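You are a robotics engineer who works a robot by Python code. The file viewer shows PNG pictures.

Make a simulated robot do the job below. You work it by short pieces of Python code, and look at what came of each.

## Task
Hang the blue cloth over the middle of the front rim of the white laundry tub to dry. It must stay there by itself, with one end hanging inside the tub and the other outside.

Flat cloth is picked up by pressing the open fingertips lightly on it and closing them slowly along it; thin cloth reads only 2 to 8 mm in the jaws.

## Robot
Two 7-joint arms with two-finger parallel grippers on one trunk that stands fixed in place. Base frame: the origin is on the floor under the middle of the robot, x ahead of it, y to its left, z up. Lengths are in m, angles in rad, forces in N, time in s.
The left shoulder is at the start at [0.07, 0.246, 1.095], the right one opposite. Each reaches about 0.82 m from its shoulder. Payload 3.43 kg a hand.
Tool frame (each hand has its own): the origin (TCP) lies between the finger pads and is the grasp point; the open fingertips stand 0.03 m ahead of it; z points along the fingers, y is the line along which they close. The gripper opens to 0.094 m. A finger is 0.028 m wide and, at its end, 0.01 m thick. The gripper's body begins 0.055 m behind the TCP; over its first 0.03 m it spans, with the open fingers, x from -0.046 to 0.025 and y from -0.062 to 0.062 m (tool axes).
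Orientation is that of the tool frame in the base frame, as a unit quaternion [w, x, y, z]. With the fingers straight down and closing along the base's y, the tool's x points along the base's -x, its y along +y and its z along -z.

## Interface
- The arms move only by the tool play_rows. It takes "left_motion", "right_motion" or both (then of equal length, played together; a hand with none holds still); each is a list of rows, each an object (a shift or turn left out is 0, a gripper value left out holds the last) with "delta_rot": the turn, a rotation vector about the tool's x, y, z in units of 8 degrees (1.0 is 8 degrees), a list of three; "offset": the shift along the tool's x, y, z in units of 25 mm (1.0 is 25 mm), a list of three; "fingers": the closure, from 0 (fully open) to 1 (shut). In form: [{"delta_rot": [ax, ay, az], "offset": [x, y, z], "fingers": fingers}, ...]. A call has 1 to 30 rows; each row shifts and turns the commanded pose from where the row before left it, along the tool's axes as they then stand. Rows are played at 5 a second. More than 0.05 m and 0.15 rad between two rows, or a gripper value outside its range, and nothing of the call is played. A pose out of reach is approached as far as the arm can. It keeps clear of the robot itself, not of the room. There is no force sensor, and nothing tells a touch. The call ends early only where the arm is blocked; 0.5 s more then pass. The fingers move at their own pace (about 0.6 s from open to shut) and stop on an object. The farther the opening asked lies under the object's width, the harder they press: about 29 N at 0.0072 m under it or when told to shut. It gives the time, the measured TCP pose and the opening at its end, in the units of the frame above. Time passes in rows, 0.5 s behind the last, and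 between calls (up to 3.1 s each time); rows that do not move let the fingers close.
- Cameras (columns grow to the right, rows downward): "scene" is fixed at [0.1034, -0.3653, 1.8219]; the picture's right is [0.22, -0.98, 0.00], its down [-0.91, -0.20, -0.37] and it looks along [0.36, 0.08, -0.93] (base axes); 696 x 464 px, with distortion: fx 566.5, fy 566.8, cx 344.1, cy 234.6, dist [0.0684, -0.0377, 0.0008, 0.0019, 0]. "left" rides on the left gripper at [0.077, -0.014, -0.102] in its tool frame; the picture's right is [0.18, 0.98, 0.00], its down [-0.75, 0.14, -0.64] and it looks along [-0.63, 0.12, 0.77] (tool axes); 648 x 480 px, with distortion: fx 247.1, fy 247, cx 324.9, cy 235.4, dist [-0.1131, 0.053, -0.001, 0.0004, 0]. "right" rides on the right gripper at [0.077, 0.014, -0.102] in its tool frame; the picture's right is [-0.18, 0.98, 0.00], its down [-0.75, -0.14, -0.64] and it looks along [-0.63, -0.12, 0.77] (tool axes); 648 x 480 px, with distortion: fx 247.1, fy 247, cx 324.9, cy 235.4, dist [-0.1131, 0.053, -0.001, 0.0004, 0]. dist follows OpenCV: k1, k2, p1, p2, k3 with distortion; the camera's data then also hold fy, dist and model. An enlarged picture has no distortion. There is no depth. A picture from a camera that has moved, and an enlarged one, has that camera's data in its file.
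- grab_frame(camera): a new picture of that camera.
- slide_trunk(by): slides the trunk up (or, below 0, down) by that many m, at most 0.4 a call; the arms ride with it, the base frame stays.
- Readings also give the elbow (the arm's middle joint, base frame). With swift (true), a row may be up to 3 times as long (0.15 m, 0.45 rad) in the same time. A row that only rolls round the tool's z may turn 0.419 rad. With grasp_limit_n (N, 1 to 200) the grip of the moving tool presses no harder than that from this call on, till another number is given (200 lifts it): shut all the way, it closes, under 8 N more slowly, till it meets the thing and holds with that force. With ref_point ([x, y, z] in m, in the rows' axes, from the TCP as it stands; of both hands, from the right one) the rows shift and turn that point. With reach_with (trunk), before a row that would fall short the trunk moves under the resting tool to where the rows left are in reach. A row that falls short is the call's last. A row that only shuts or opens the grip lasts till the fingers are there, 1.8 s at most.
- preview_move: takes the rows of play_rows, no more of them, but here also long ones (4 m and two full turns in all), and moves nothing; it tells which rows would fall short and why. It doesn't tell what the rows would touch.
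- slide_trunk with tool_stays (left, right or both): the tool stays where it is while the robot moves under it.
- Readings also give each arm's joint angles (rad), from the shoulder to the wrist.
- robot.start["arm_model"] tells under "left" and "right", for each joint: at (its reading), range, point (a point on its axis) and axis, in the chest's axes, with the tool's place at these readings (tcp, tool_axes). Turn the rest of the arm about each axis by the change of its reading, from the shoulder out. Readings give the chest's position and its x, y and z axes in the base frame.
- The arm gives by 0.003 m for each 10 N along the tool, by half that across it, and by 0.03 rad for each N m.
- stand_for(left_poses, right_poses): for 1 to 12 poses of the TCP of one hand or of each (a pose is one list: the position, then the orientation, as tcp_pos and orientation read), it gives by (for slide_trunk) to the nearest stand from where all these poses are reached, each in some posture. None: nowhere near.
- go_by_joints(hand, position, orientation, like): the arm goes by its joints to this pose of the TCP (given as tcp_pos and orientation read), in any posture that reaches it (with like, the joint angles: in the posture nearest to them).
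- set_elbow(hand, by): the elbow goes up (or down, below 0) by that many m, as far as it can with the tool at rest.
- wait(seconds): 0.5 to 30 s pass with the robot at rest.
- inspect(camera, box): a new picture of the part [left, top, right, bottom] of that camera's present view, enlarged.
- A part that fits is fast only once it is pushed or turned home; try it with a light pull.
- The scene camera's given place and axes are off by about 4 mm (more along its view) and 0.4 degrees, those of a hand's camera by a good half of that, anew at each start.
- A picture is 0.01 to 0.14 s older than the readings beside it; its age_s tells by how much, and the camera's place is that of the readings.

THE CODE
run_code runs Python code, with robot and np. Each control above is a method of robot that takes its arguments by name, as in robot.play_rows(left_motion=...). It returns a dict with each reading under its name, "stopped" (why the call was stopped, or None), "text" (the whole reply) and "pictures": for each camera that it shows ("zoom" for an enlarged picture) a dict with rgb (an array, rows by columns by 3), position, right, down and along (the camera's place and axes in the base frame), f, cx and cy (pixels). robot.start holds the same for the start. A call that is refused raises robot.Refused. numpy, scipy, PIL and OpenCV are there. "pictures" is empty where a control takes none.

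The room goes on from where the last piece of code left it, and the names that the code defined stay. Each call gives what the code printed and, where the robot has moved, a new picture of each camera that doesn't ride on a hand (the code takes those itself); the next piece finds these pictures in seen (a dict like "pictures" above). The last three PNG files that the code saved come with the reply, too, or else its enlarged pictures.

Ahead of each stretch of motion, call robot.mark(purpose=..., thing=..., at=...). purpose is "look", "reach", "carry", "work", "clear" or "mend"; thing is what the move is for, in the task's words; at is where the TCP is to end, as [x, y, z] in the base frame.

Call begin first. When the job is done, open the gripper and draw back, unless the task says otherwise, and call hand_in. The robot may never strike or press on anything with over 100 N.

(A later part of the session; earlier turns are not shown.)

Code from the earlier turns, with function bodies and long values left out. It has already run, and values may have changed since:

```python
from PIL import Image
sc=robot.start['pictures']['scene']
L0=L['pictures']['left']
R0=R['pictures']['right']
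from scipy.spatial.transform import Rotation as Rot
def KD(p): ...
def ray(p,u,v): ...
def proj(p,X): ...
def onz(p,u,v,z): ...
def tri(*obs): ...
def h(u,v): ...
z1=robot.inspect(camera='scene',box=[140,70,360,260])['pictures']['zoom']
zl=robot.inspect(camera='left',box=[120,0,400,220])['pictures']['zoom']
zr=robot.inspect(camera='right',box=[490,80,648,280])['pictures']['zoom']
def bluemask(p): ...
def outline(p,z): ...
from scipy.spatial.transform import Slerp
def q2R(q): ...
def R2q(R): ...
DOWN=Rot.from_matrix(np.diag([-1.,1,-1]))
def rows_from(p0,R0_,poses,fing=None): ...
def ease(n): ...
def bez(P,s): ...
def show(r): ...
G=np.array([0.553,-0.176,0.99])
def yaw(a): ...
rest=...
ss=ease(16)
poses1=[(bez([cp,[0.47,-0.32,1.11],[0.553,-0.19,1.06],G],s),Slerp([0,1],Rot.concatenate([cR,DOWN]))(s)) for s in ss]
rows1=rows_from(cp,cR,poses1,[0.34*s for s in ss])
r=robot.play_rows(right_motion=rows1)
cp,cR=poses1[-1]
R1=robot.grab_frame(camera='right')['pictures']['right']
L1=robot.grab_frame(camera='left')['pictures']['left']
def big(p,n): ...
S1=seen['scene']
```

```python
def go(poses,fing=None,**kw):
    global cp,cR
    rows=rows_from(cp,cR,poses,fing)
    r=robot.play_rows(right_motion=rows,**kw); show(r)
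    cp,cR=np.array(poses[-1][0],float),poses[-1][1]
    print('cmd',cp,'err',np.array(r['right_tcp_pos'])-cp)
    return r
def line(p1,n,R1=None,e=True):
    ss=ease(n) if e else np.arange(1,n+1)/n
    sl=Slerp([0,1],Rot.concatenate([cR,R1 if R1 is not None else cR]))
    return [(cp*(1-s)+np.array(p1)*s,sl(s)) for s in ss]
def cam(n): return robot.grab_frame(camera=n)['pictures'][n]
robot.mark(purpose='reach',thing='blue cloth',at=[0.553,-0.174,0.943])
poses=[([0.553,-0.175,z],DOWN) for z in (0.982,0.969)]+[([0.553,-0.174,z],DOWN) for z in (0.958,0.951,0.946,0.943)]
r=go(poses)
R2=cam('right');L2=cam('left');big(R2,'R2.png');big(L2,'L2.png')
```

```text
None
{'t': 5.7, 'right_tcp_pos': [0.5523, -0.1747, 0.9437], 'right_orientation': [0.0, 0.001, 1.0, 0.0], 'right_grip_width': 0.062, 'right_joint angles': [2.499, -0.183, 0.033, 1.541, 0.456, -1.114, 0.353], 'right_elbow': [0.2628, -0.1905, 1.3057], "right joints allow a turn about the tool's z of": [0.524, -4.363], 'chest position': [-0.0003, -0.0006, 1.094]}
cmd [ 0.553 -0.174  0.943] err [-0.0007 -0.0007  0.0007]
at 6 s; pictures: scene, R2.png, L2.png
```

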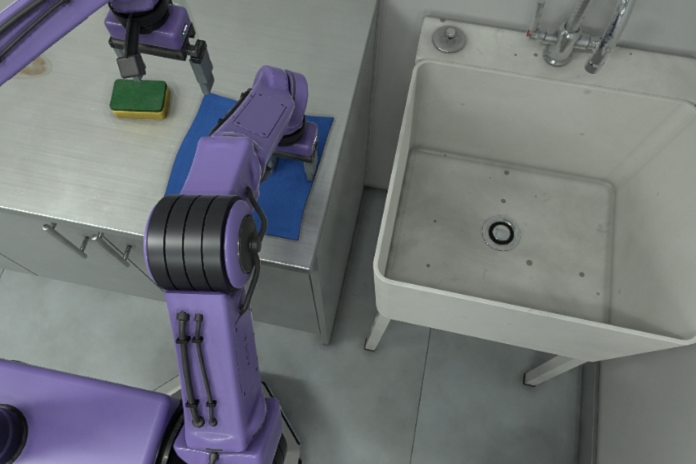

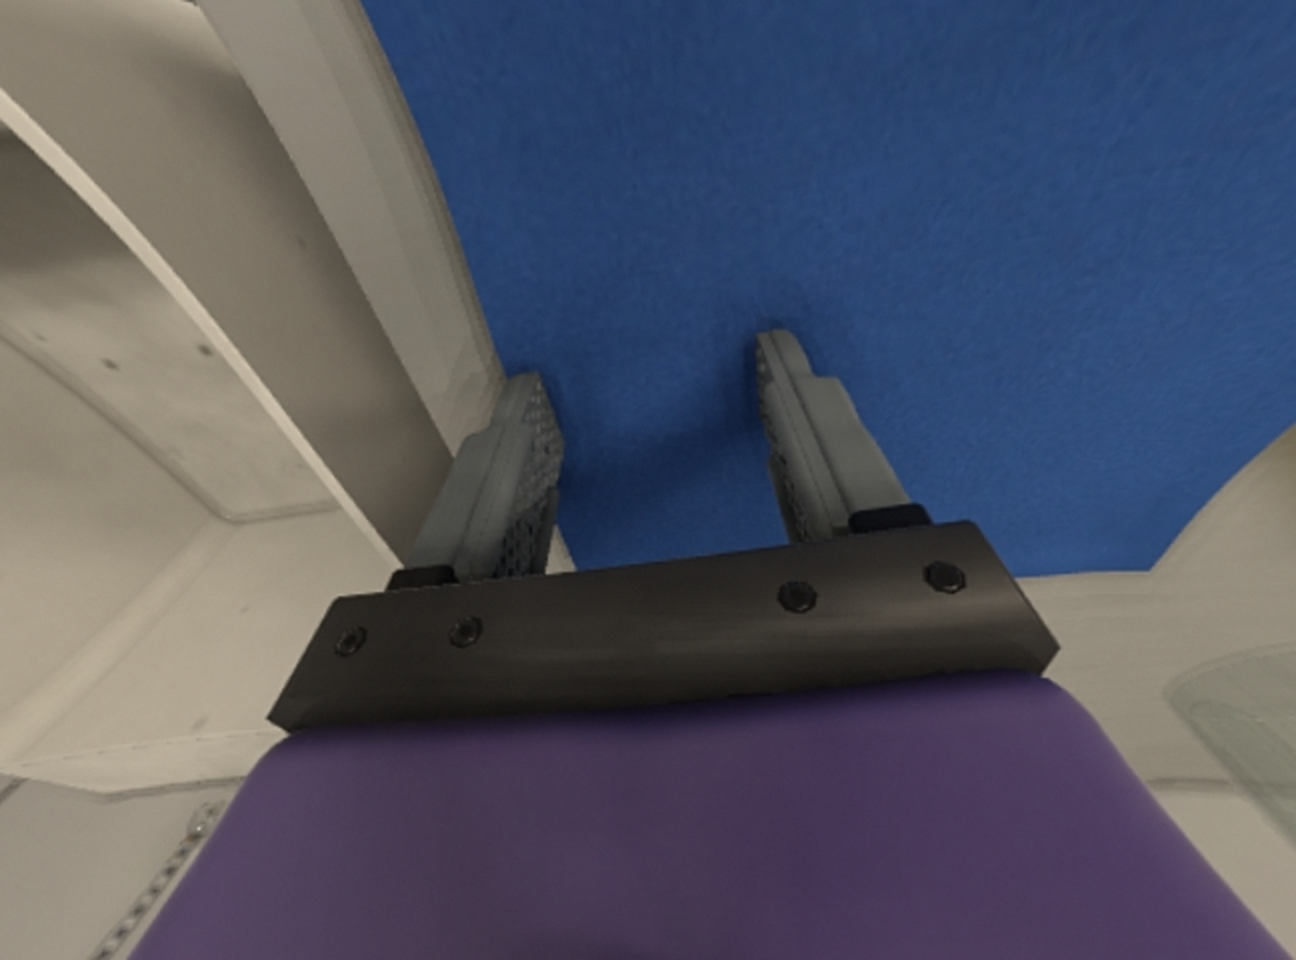

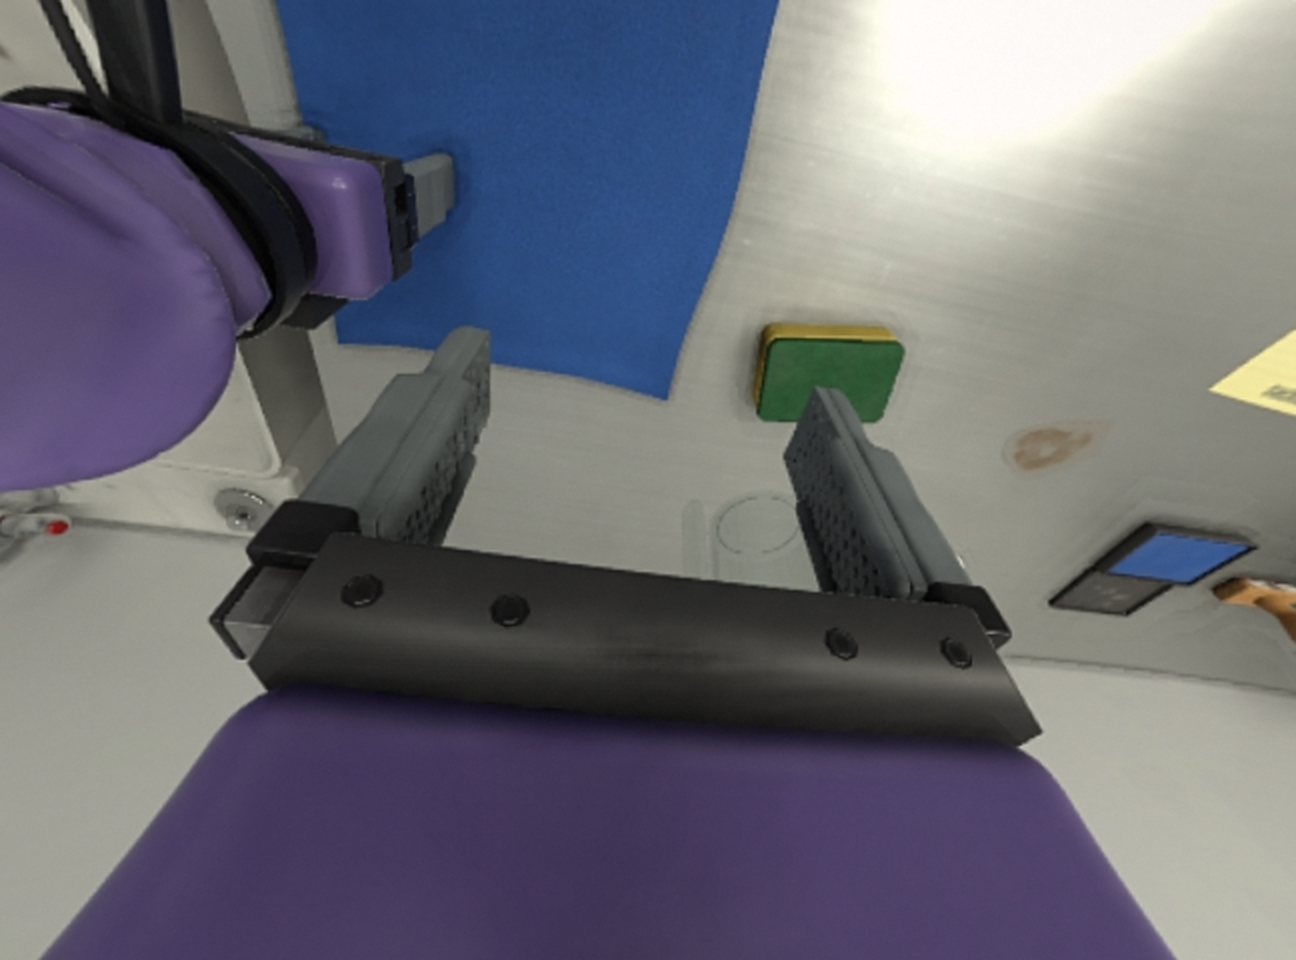

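```python
robot.mark(purpose='reach',thing='blue cloth',at=[0.553,-0.174,0.942])
n=10
poses=[([0.553,-0.174,0.9415],DOWN)]*(n+2)
f=[0.34]+list(np.linspace(0.34,1,n+1)[1:])+[1.0]
r=go(poses,f)
R3=cam('right');L3=cam('left');big(R3,'R3.png');big(L3,'L3.png')
```

```text
None
{'t': 13.4, 'right_tcp_pos': [0.552, -0.1744, 0.9434], 'right_orientation': [0.002, 0.001, 1.0, -0.002], 'right_grip_width': 0.0072, 'right_joint angles': [2.499, -0.185, 0.033, 1.543, 0.454, -1.11, 0.354], 'right_elbow': [0.2641, -0.1913, 1.3013], "right joints allow a turn about the tool's z of": [0.524, -4.363], 'chest position': [0.0009, 0.0, 1.0944]}
cmd [ 0.553  -0.174   0.9415] err [-0.001  -0.0004  0.0019]
at 13 s; pictures: scene, R3.png, L3.png
```

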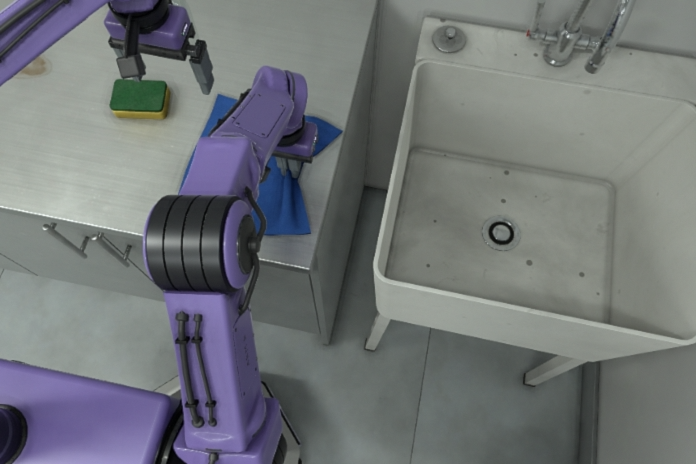

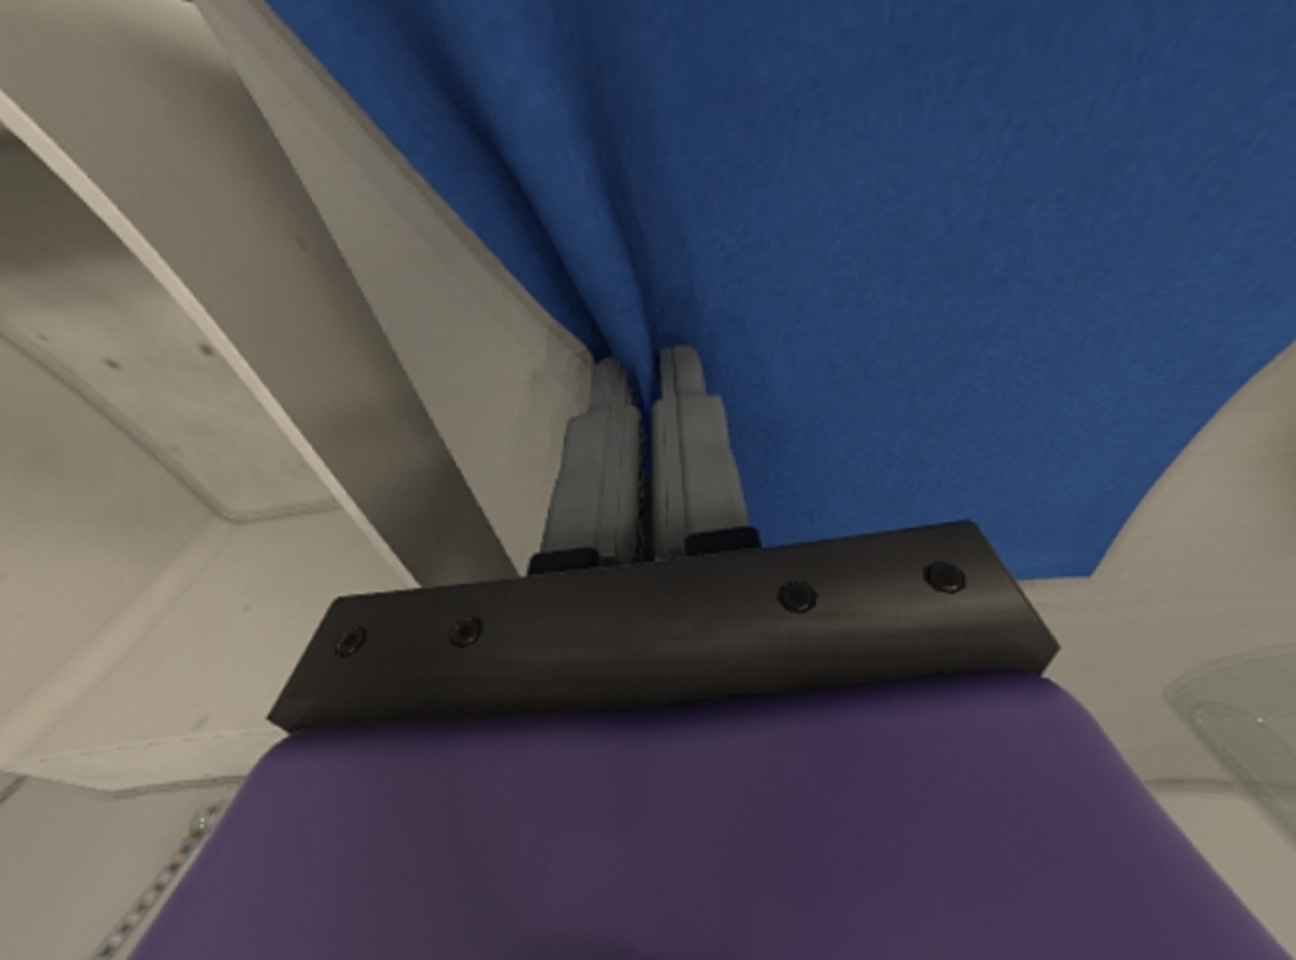

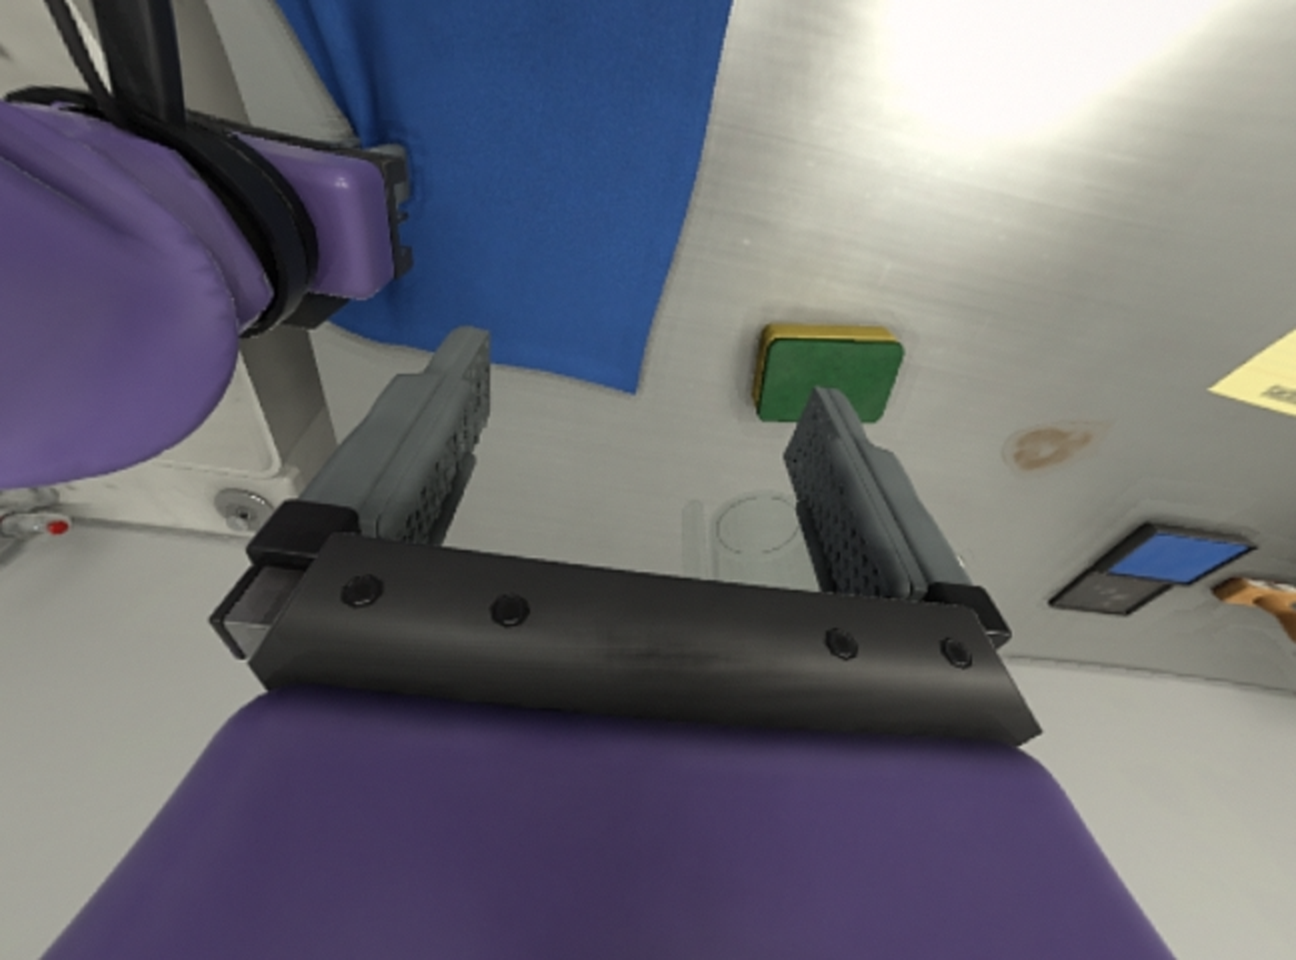

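```python
T=np.array([0.548,-0.225,1.165])
robot.mark(purpose='carry',thing='blue cloth',at=T.tolist())
ss=ease(12)
p0=cp.copy()
poses=[(bez([p0,[0.553,-0.172,1.03],[0.552,-0.19,1.12],T],s),yaw(-8*s*s)) for s in ss]
rest=[([0.53,-0.32,1.17],yaw(-30)),([0.50,-0.45,1.17],yaw(-60)),([0.47,-0.63,1.12],yaw(-90)),([0.45,-0.63,1.02],yaw(-90)),([0.35,-0.63,0.95],yaw(-90)),([0.34,-0.63,0.87],yaw(-90))]
pv=robot.preview_move(right_motion=rows_from(cp,cR,poses+rest))['text'];print(pv)
if 'every row is in reach' in pv:
    r=go(poses)
    R4=cam('right');L4=cam('left');big(R4,'R4.png');big(L4,'L4.png')
    z4=robot.inspect(camera='scene',box=[200,20,440,240])['pictures']['zoom'];Image.fromarray(z4['rgb']).save('z4.png')
```

```text
every row is in reach
None
{'t': 16.2, 'right_tcp_pos': [0.549, -0.2249, 1.1654], 'right_orientation': [0.001, 0.069, 0.998, -0.001], 'right_grip_width': 0.0073, 'right_joint angles': [2.733, -0.058, -0.007, 1.23, 0.623, -1.815, 0.719], 'right_elbow': [0.2119, -0.2284, 1.3486], "right joints allow a turn about the tool's z of": [2.094, -5.061], 'chest position': [-0.0007, -0.0007, 1.0946]}
cmd [ 0.548 -0.225  1.165] err [0.001  0.0001 0.0004]
at 18 s; pictures: scene, R4.png, L4.png, z4.png
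```

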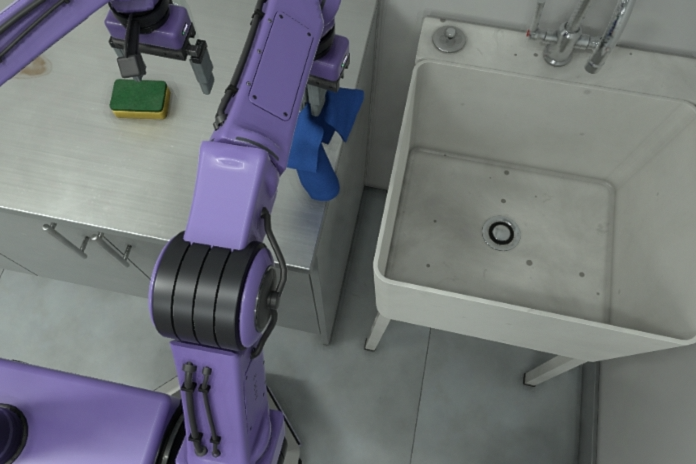

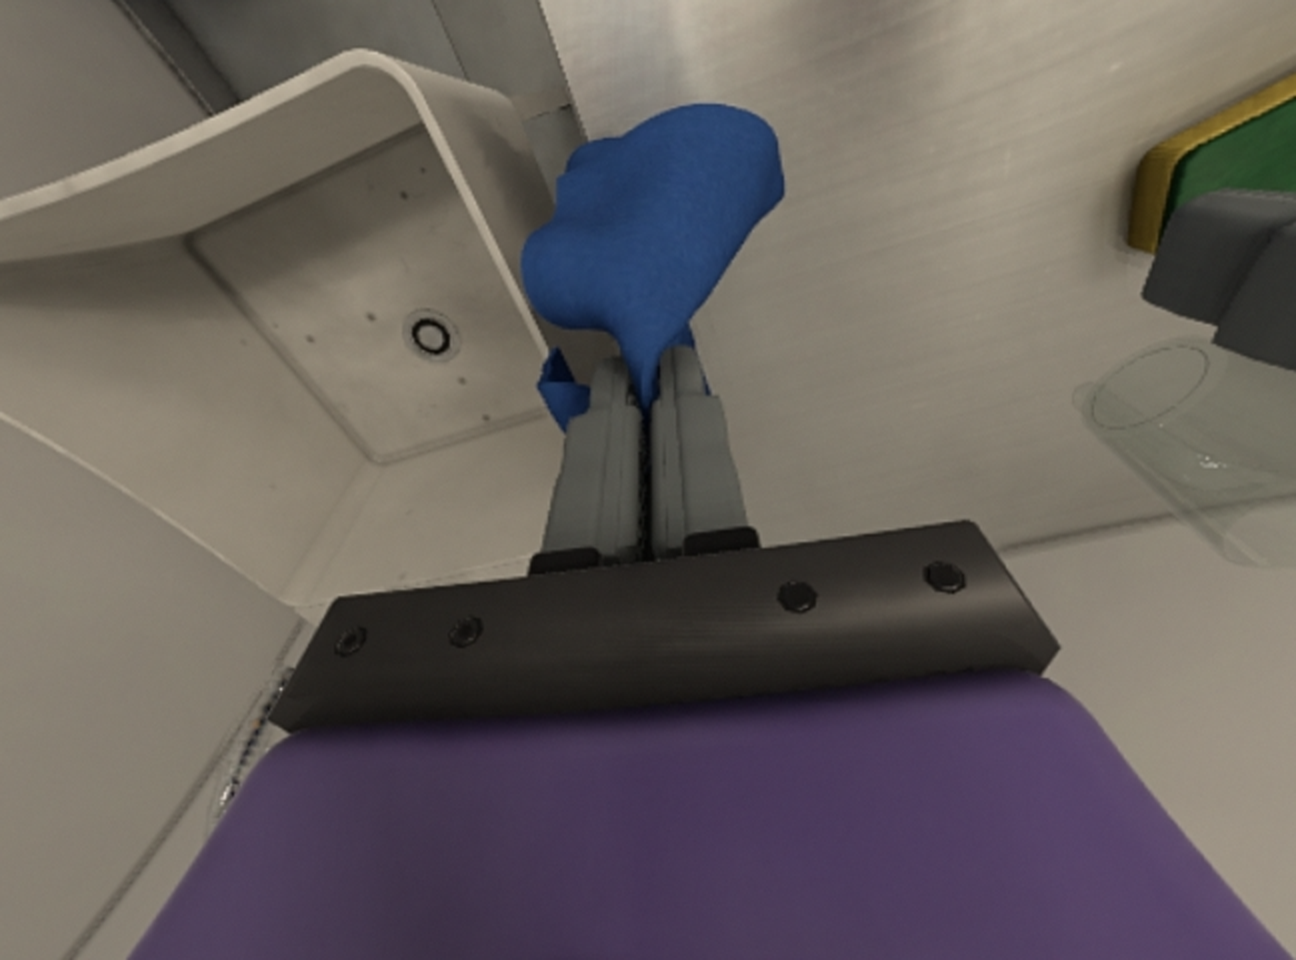

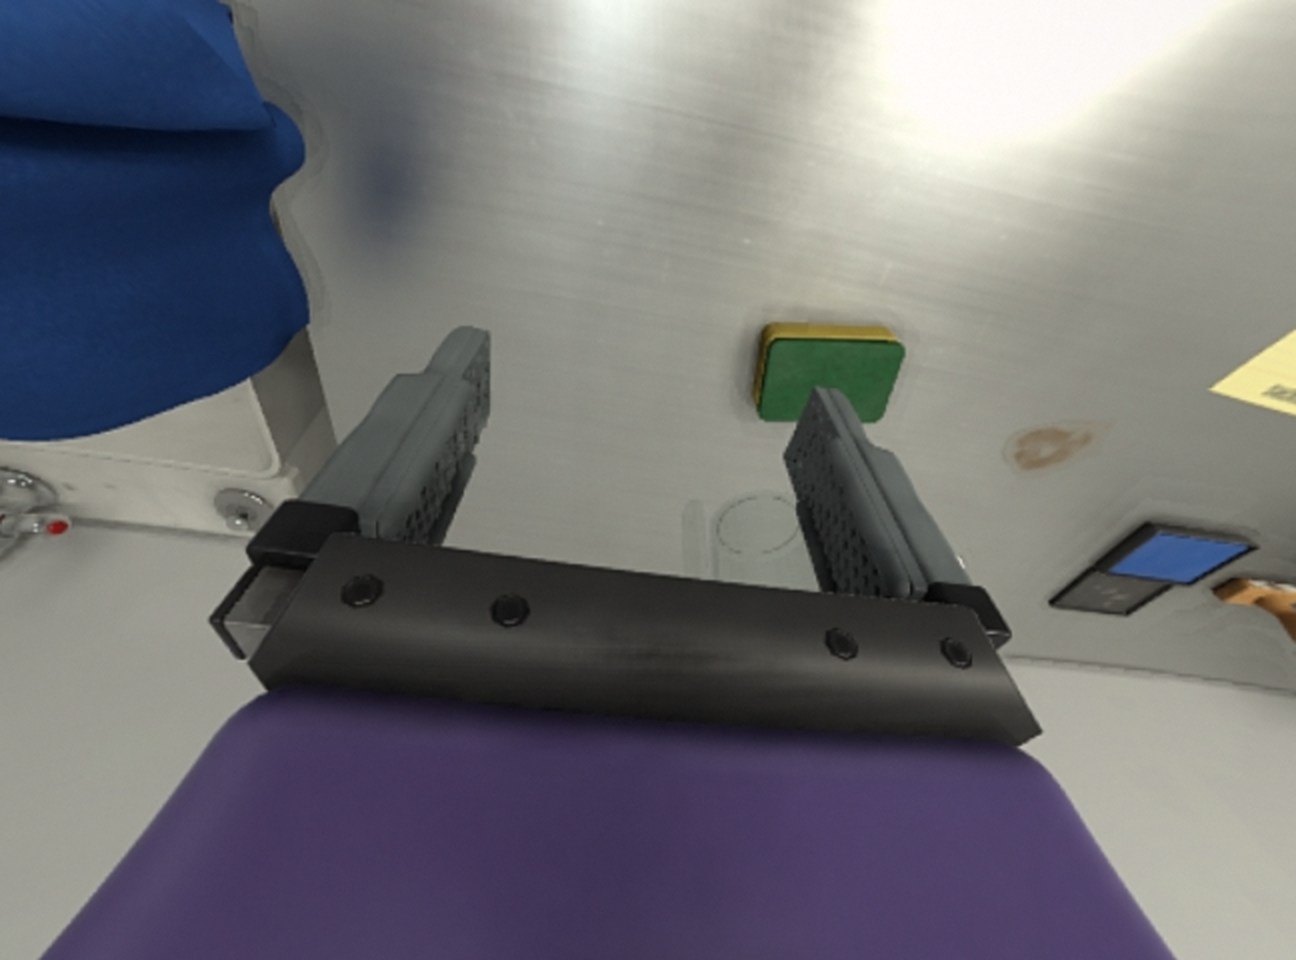

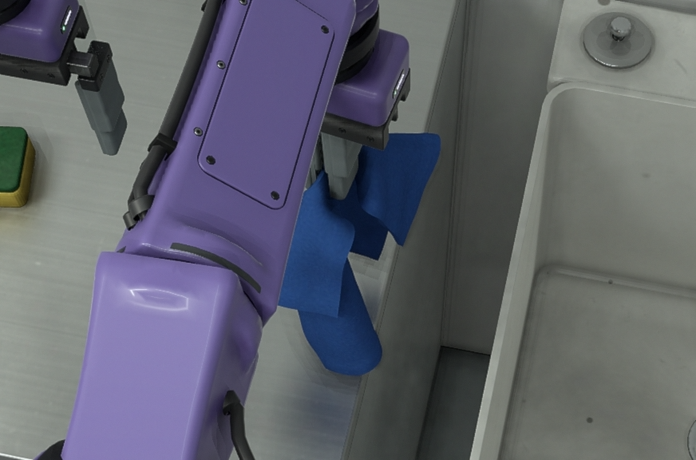

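```python
zr4=robot.inspect(camera='right',box=[230,30,430,230])['pictures']['zoom']
zs4=robot.inspect(camera='scene',box=[260,75,390,215])['pictures']['zoom']
print('far wing',tri((z4,402,246),(R4,*h(556,348))))
print('far wing top',tri((z4,440,136),(R4,*h(538,386))))
for uv in [(556,190),(560,178),(570,160),(553,225)]:
    print('near wing',uv,tri((z4,337,316),(R4,*h(*uv))))
o,d=ray(z4,360,374); print([o+d*(z-o[2])/d[2] for z in (0.92,0.95,0.98)])
for uv in [(305,155),(308,320),(262,100),(230,8)]:
    o,d=ray(L4,*h(*uv)); print(uv,[o+d*(y-o[1])/d[1] for y in (-0.19,-0.21,-0.23)])
```

```text
far wing (array([ 0.5521, -0.2694,  1.0642]), [0.00200895220844147, 0.0020089522084417518])
far wing top (array([ 0.5683, -0.2754,  1.1304]), [0.029622496499935033, 0.029622496499934873])
near wing (556, 190) (array([ 0.4912, -0.2394,  1.0596]), [0.006453965029681872, 0.00645396502968186])
near wing (560, 178) (array([ 0.4896, -0.238 ,  1.0588]), [0.004240811885858236, 0.0042408118858582545])
near wing (570, 160) (array([ 0.4879, -0.2351,  1.0566]), [0.0006149130071717607, 0.000614913007171737])
near wing (553, 225) (array([ 0.4971, -0.2422,  1.0596]), [0.012502329441524657, 0.012502329441524539])
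[array([ 0.5075, -0.2428,  0.92  ]), array([ 0.4941, -0.2469,  0.95  ]), array([ 0.4806, -0.251 ,  0.98  ])]
(305, 155) [array([ 0.5453, -0.19  ,  0.9651]), array([ 0.5527, -0.21  ,  0.9309]), array([ 0.56  , -0.23  ,  0.8968])]
(308, 320) [array([ 0.6196, -0.19  ,  0.9959]), array([ 0.636 , -0.21  ,  0.9655]), array([ 0.6524, -0.23  ,  0.9352])]
(262, 100) [array([ 0.5234, -0.19  ,  0.9861]), array([ 0.5281, -0.21  ,  0.9545]), array([ 0.5328, -0.23  ,  0.923 ])]
(230, 8) [array([ 0.4973, -0.19  ,  0.9868]), array([ 0.4987, -0.21  ,  0.9554]), array([ 0.5002, -0.23  ,  0.9239])]
at 21 s; pictures: 030_zoom.png, 031_zoom.png
```

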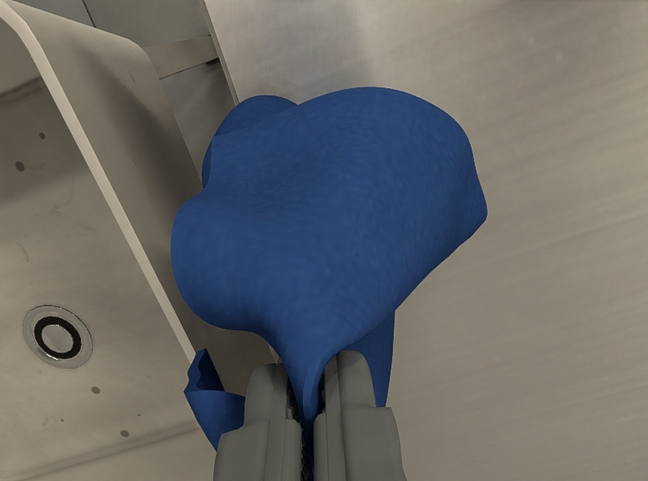

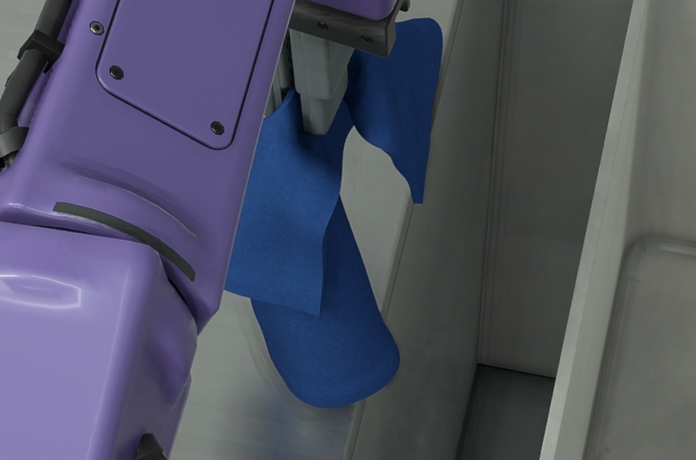

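```python
print('spout',tri((sc,*h(1183,138)),(R1,*h(158,876))))
T=np.array([0.435,-0.63,0.995])
p0=cp.copy()
ctrl=[p0,[0.535,-0.42,1.175],[0.50,-0.62,1.19],[0.50,-0.635,1.02],T]
u=np.linspace(0,1,400);C=np.array([bez(ctrl,s) for s in u]);al=np.r_[0,np.cumsum(np.linalg.norm(np.diff(C,axis=0),axis=1))]
ss=ease(24)
poses=[]
for s in ss:
    uu=np.interp(s*al[-1],al,u); a=min(1,s/0.85); a=0.5*a+0.5*(a*a*(3-2*a))
    poses.append((bez(ctrl,uu),yaw(-8-82*a)))
for p,R in poses[::2]: print(p)
rows=rows_from(cp,cR,poses)
print(max(np.linalg.norm(r['offset']) for r in rows)*0.025,max(np.linalg.norm(r['delta_rot']) for r in rows)*np.radians(8))
print(robot.preview_move(right_motion=rows)['text'])
```

```text
spout (array([ 0.8466, -0.6342,  0.9984]), [0.0300355874351182, 0.030035587435118517])
[ 0.5478 -0.2276  1.1651]
[ 0.5464 -0.2473  1.1661]
[ 0.5435 -0.283   1.1679]
[ 0.5388 -0.3314  1.1693]
[ 0.5325 -0.3886  1.1685]
[ 0.5245 -0.4508  1.1624]
[ 0.5148 -0.5129  1.1469]
[ 0.5034 -0.5677  1.1183]
[ 0.4897 -0.6063  1.0782]
[ 0.4729 -0.6254  1.037 ]
[ 0.4532 -0.6305  1.0076]
[ 0.4374 -0.6302  0.996 ]
0.03241002413462278 0.1302584301712941
every row is in reach
at 23 s; pictures: scene
```

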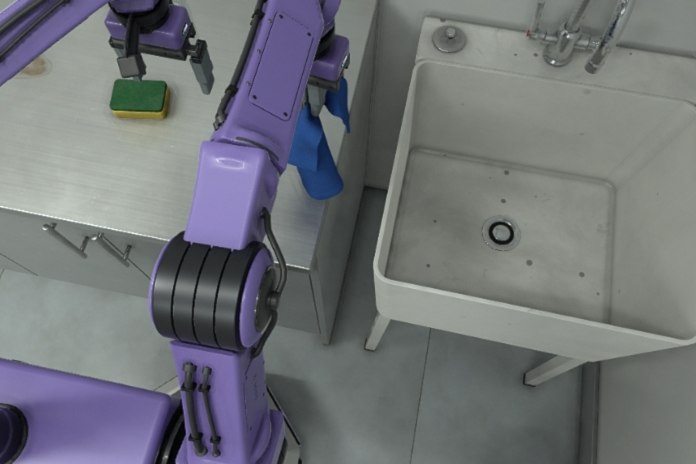

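```python
robot.mark(purpose='carry',thing='blue cloth',at=T.tolist())
r=go(poses)
R5=cam('right');big(R5,'R5.png')
zr5=robot.inspect(camera='right',box=[200,10,450,230])['pictures']['zoom'];Image.fromarray(zr5['rgb']).save('zr5.png')
zs5=robot.inspect(camera='scene',box=[440,190,640,380])['pictures']['zoom'];Image.fromarray(zs5['rgb']).save('zs5.png')
```

```text
None
{'t': 27.9, 'right_tcp_pos': [0.4351, -0.6302, 0.9948], 'right_orientation': [0.0, 0.706, 0.708, -0.001], 'right_grip_width': 0.0069, 'right_joint angles': [2.562, 0.45, -0.723, 1.276, 0.483, -1.365, 1.091], 'right_elbow': [0.2259, -0.3911, 1.2967], "right joints allow a turn about the tool's z of": [2.094, -5.061], 'chest position': [-0.0008, -0.0009, 1.0946]}
cmd [ 0.435 -0.63   0.995] err [ 0.0001 -0.0002 -0.0002]
at 29 s; pictures: scene, R5.png, zr5.png, zs5.png
```

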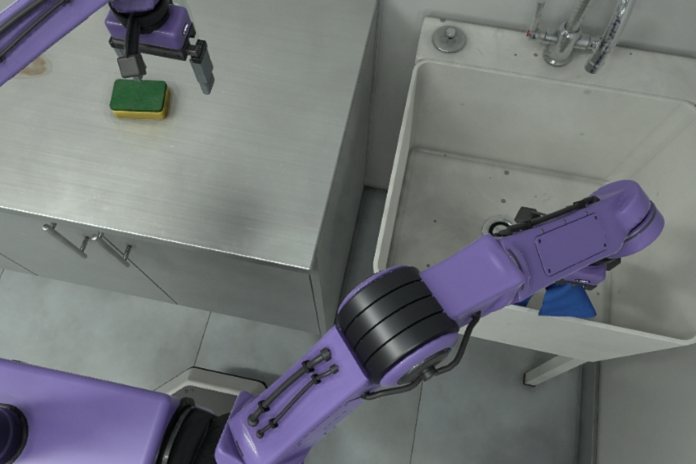

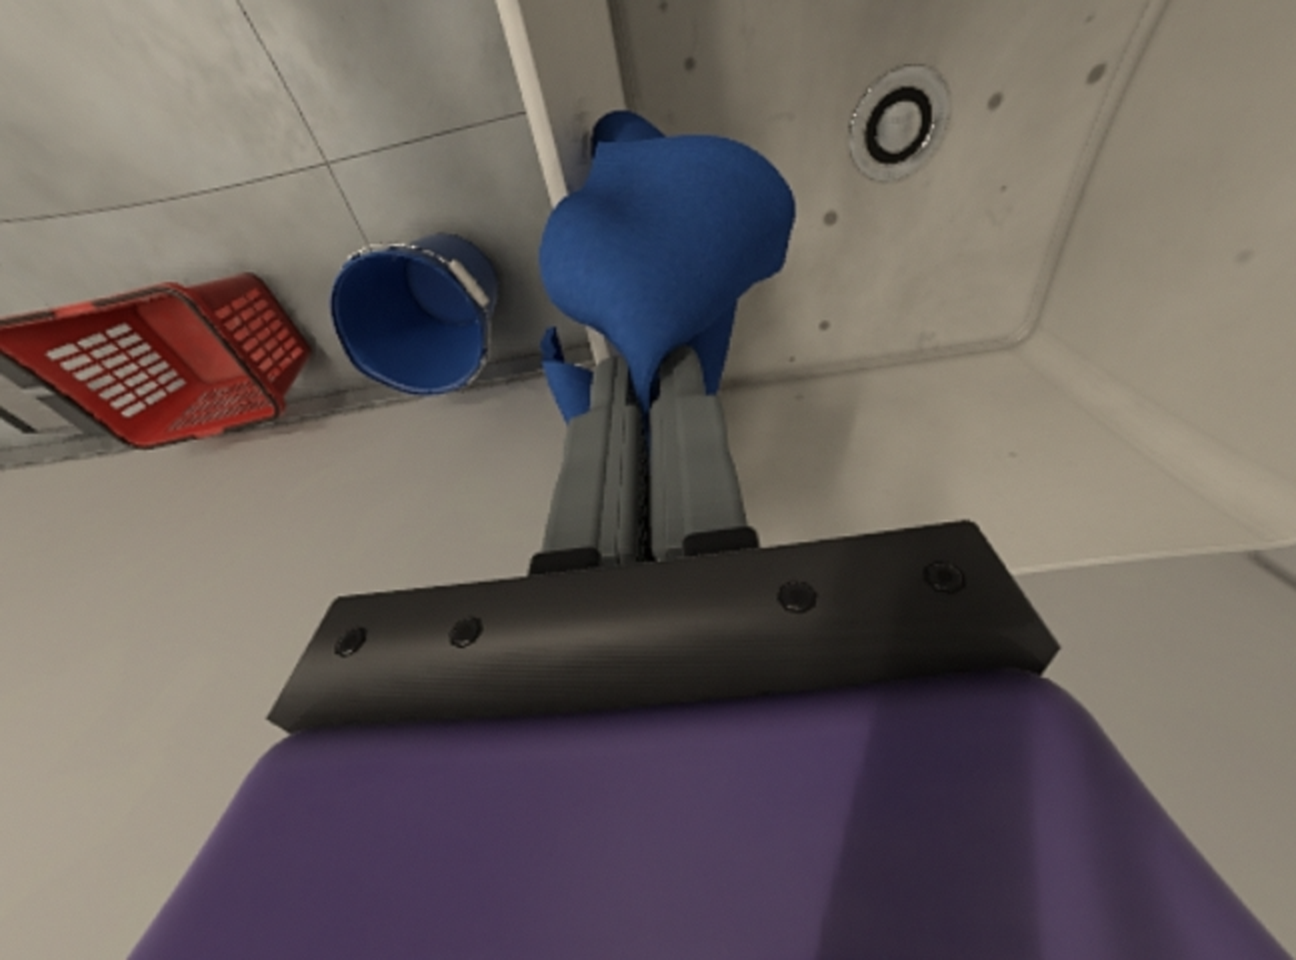

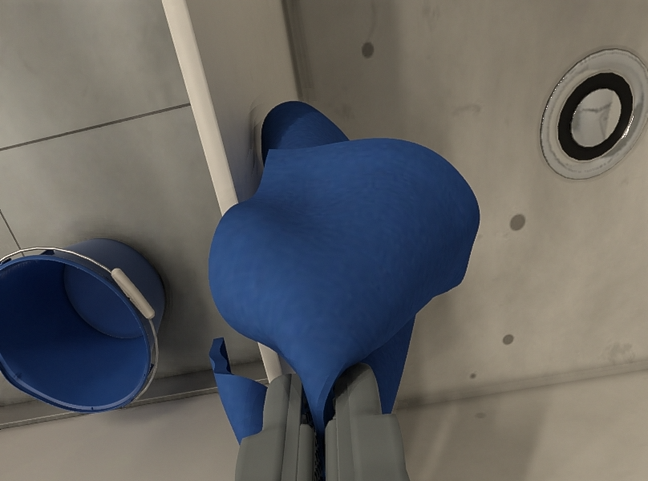

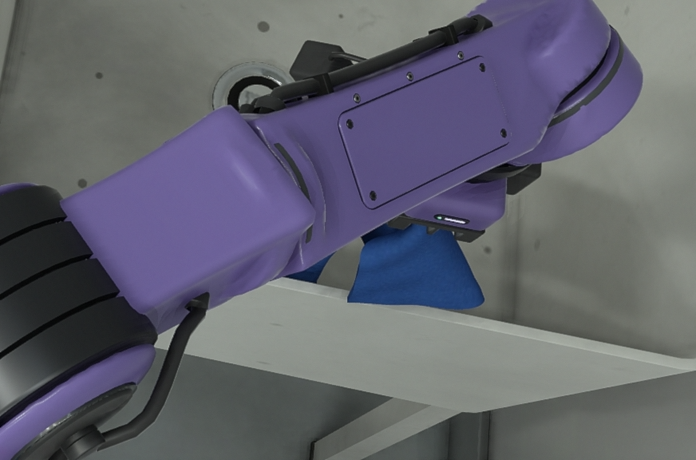

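```python
print('far wing',tri((zs5,348,302),(zr5,219,338)))
for z in (0.86,0.865,0.87):
    print(z,'rim edges',[onz(zr5,u,v,z) for u,v in [(162,2),(186,2),(219,207),(238,200),(268,382)]])
o,d=ray(zr5,268,151); print('near wing',[o+d*(z-o[2])/d[2] for z in (0.87,0.88,0.89,0.90)])
o,d=ray(zr5,262,135); print('low fold',[o+d*(x-o[0])/d[0] for x in (0.41,0.415,0.42)],[o+d*(z-o[2])/d[2] for z in (0.76,0.8)])
zr6=robot.inspect(camera='right',box=[240,30,420,220])['pictures']['zoom']
zs6=robot.inspect(camera='scene',box=[500,255,620,345])['pictures']['zoom']
```

```text
far wing (array([ 0.3902, -0.6306,  0.8928]), [0.0009466707305010217, 0.0009466707305012391])
0.86 rim edges [array([ 0.3987, -0.5259,  0.86  ]), array([ 0.4066, -0.5273,  0.86  ]), array([ 0.3984, -0.588 ,  0.86  ]), array([ 0.4068, -0.587 ,  0.86  ]), array([ 0.3981, -0.6692,  0.86  ])]
0.865 rim edges [array([ 0.3998, -0.5264,  0.865 ]), array([ 0.4075, -0.5279,  0.865 ]), array([ 0.3994, -0.5873,  0.865 ]), array([ 0.4077, -0.5863,  0.865 ]), array([ 0.3992, -0.6667,  0.865 ])]
0.87 rim edges [array([ 0.4008, -0.527 ,  0.87  ]), array([ 0.4084, -0.5284,  0.87  ]), array([ 0.4005, -0.5865,  0.87  ]), array([ 0.4086, -0.5855,  0.87  ]), array([ 0.4003, -0.6642,  0.87  ])]
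near wing [array([ 0.4243, -0.5721,  0.87  ]), array([ 0.4254, -0.5712,  0.88  ]), array([ 0.4264, -0.5703,  0.89  ]), array([ 0.4275, -0.5695,  0.9   ])]
low fold [array([ 0.41  , -0.5746,  0.7526]), array([ 0.415 , -0.5717,  0.7966]), array([ 0.42  , -0.5688,  0.8406])] [array([ 0.4108, -0.5741,  0.76  ]), array([ 0.4154, -0.5715,  0.8   ])]
at 31 s; pictures: 039_zoom.png, 040_zoom.png
```

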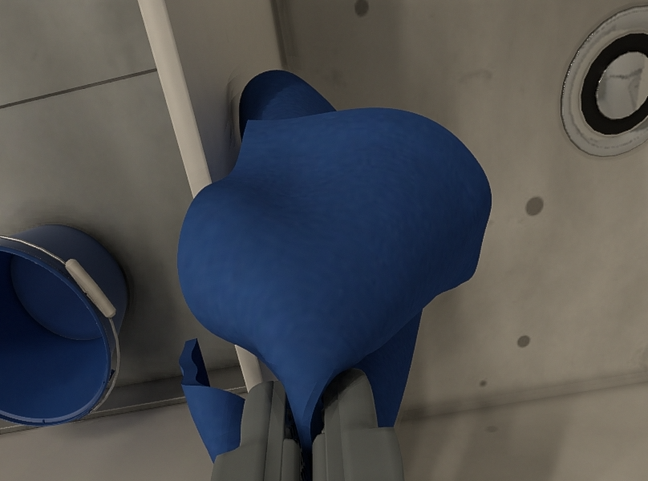

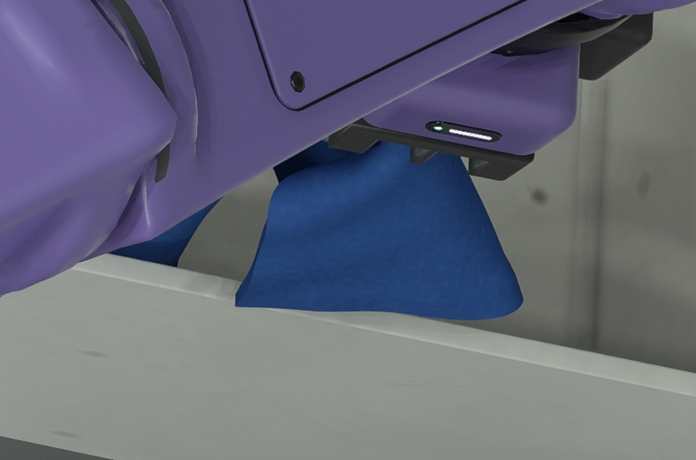

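```python
T=np.array([0.372,-0.63,0.955])
robot.mark(purpose='carry',thing='blue cloth',at=[0.358,-0.63,0.905])
p0=cp.copy()
poses=[(bez([p0,[0.385,-0.63,0.997],[0.372,-0.63,0.997],T],s),yaw(-90)) for s in ease(9)]
r=go(poses)
R6=cam('right');big(R6,'R6.png')
zr6=robot.inspect(camera='right',box=[200,10,450,230])['pictures']['zoom'];Image.fromarray(zr6['rgb']).save('zr6.png')
zs6=robot.inspect(camera='scene',box=[460,230,640,380])['pictures']['zoom'];Image.fromarray(zs6['rgb']).save('zs6.png')
```

```text
None
{'t': 33.6, 'right_tcp_pos': [0.3706, -0.6304, 0.9563], 'right_orientation': [0.0, 0.706, 0.708, 0.0], 'right_grip_width': 0.0069, 'right_joint angles': [2.674, 0.449, -0.829, 1.538, 0.396, -1.141, 0.916], 'right_elbow': [0.2024, -0.392, 1.3087], "right joints allow a turn about the tool's z of": [2.443, -4.189], 'chest position': [-0.0008, -0.0009, 1.0946]}
cmd [ 0.372 -0.63   0.955] err [-0.0014 -0.0004  0.0013]
at 35 s; pictures: scene, R6.png, zr6.png, zs6.png
```

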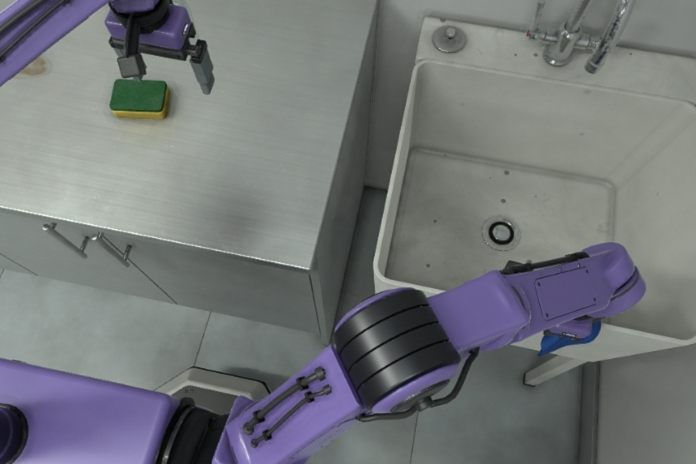

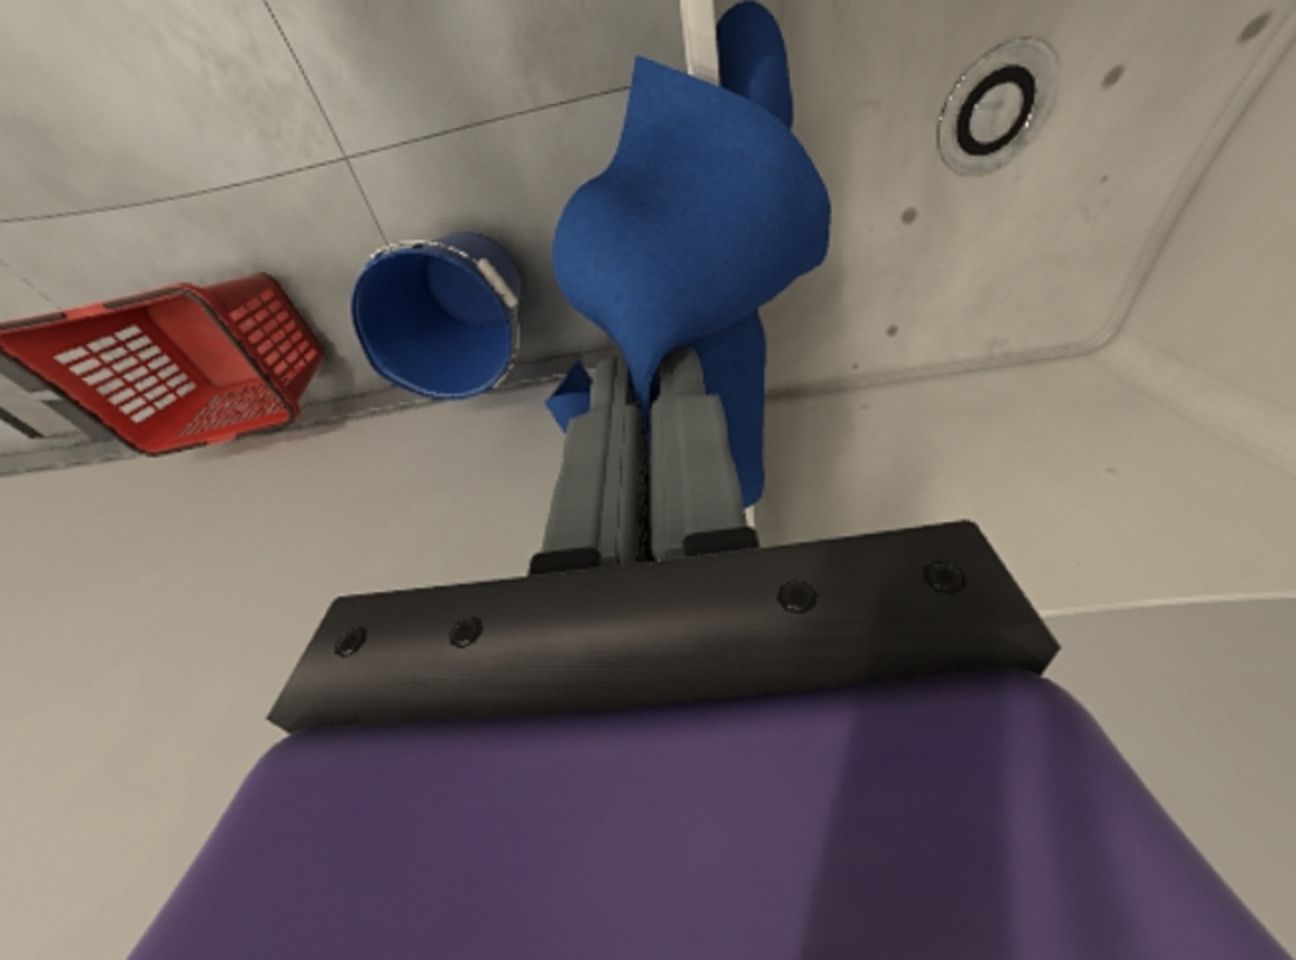

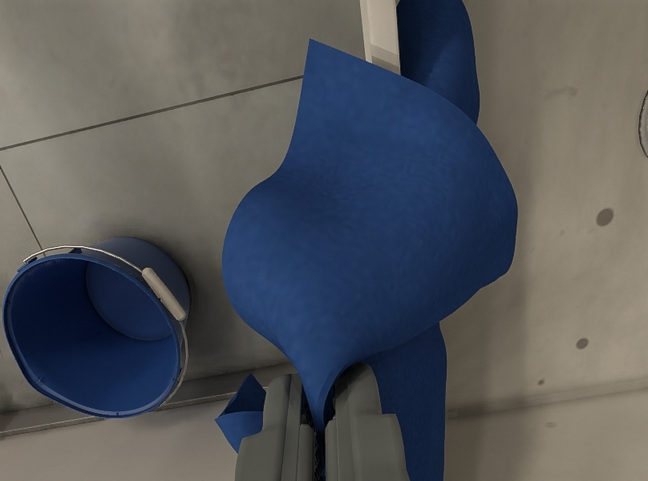

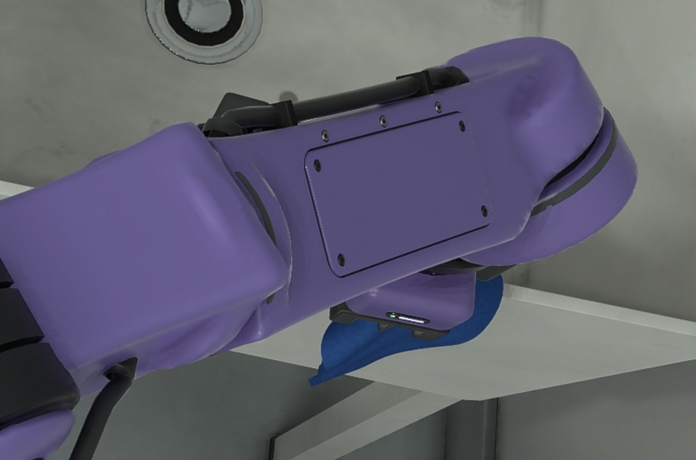

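```python
T=np.array([0.347,-0.63,0.925])
robot.mark(purpose='carry',thing='blue cloth',at=T.tolist())
p0=cp.copy()
poses=[(bez([p0,[0.352,-0.63,0.955],[0.347,-0.63,0.945],T],s),yaw(-90+24*min(1,s*1.5))) for s in ease(9)]
r=go(poses)
R7=cam('right');big(R7,'R7.png')
zs7=robot.inspect(camera='scene',box=[460,230,640,380])['pictures']['zoom'];Image.fromarray(zs7['rgb']).save('zs7.png')
```

```text
None
{'t': 37.2, 'right_tcp_pos': [0.3462, -0.6308, 0.9255], 'right_orientation': [-0.001, 0.546, 0.838, 0.001], 'right_grip_width': 0.007, 'right_joint angles': [2.754, 0.531, -0.824, 1.625, 0.22, -1.019, 0.517], 'right_elbow': [0.1813, -0.4121, 1.3083], "right joints allow a turn about the tool's z of": [2.967, -3.665], 'chest position': [-0.0008, -0.001, 1.0946]}
cmd [ 0.347 -0.63   0.925] err [-0.0008 -0.0008  0.0005]
at 38 s; pictures: scene, R7.png, zs7.png
```

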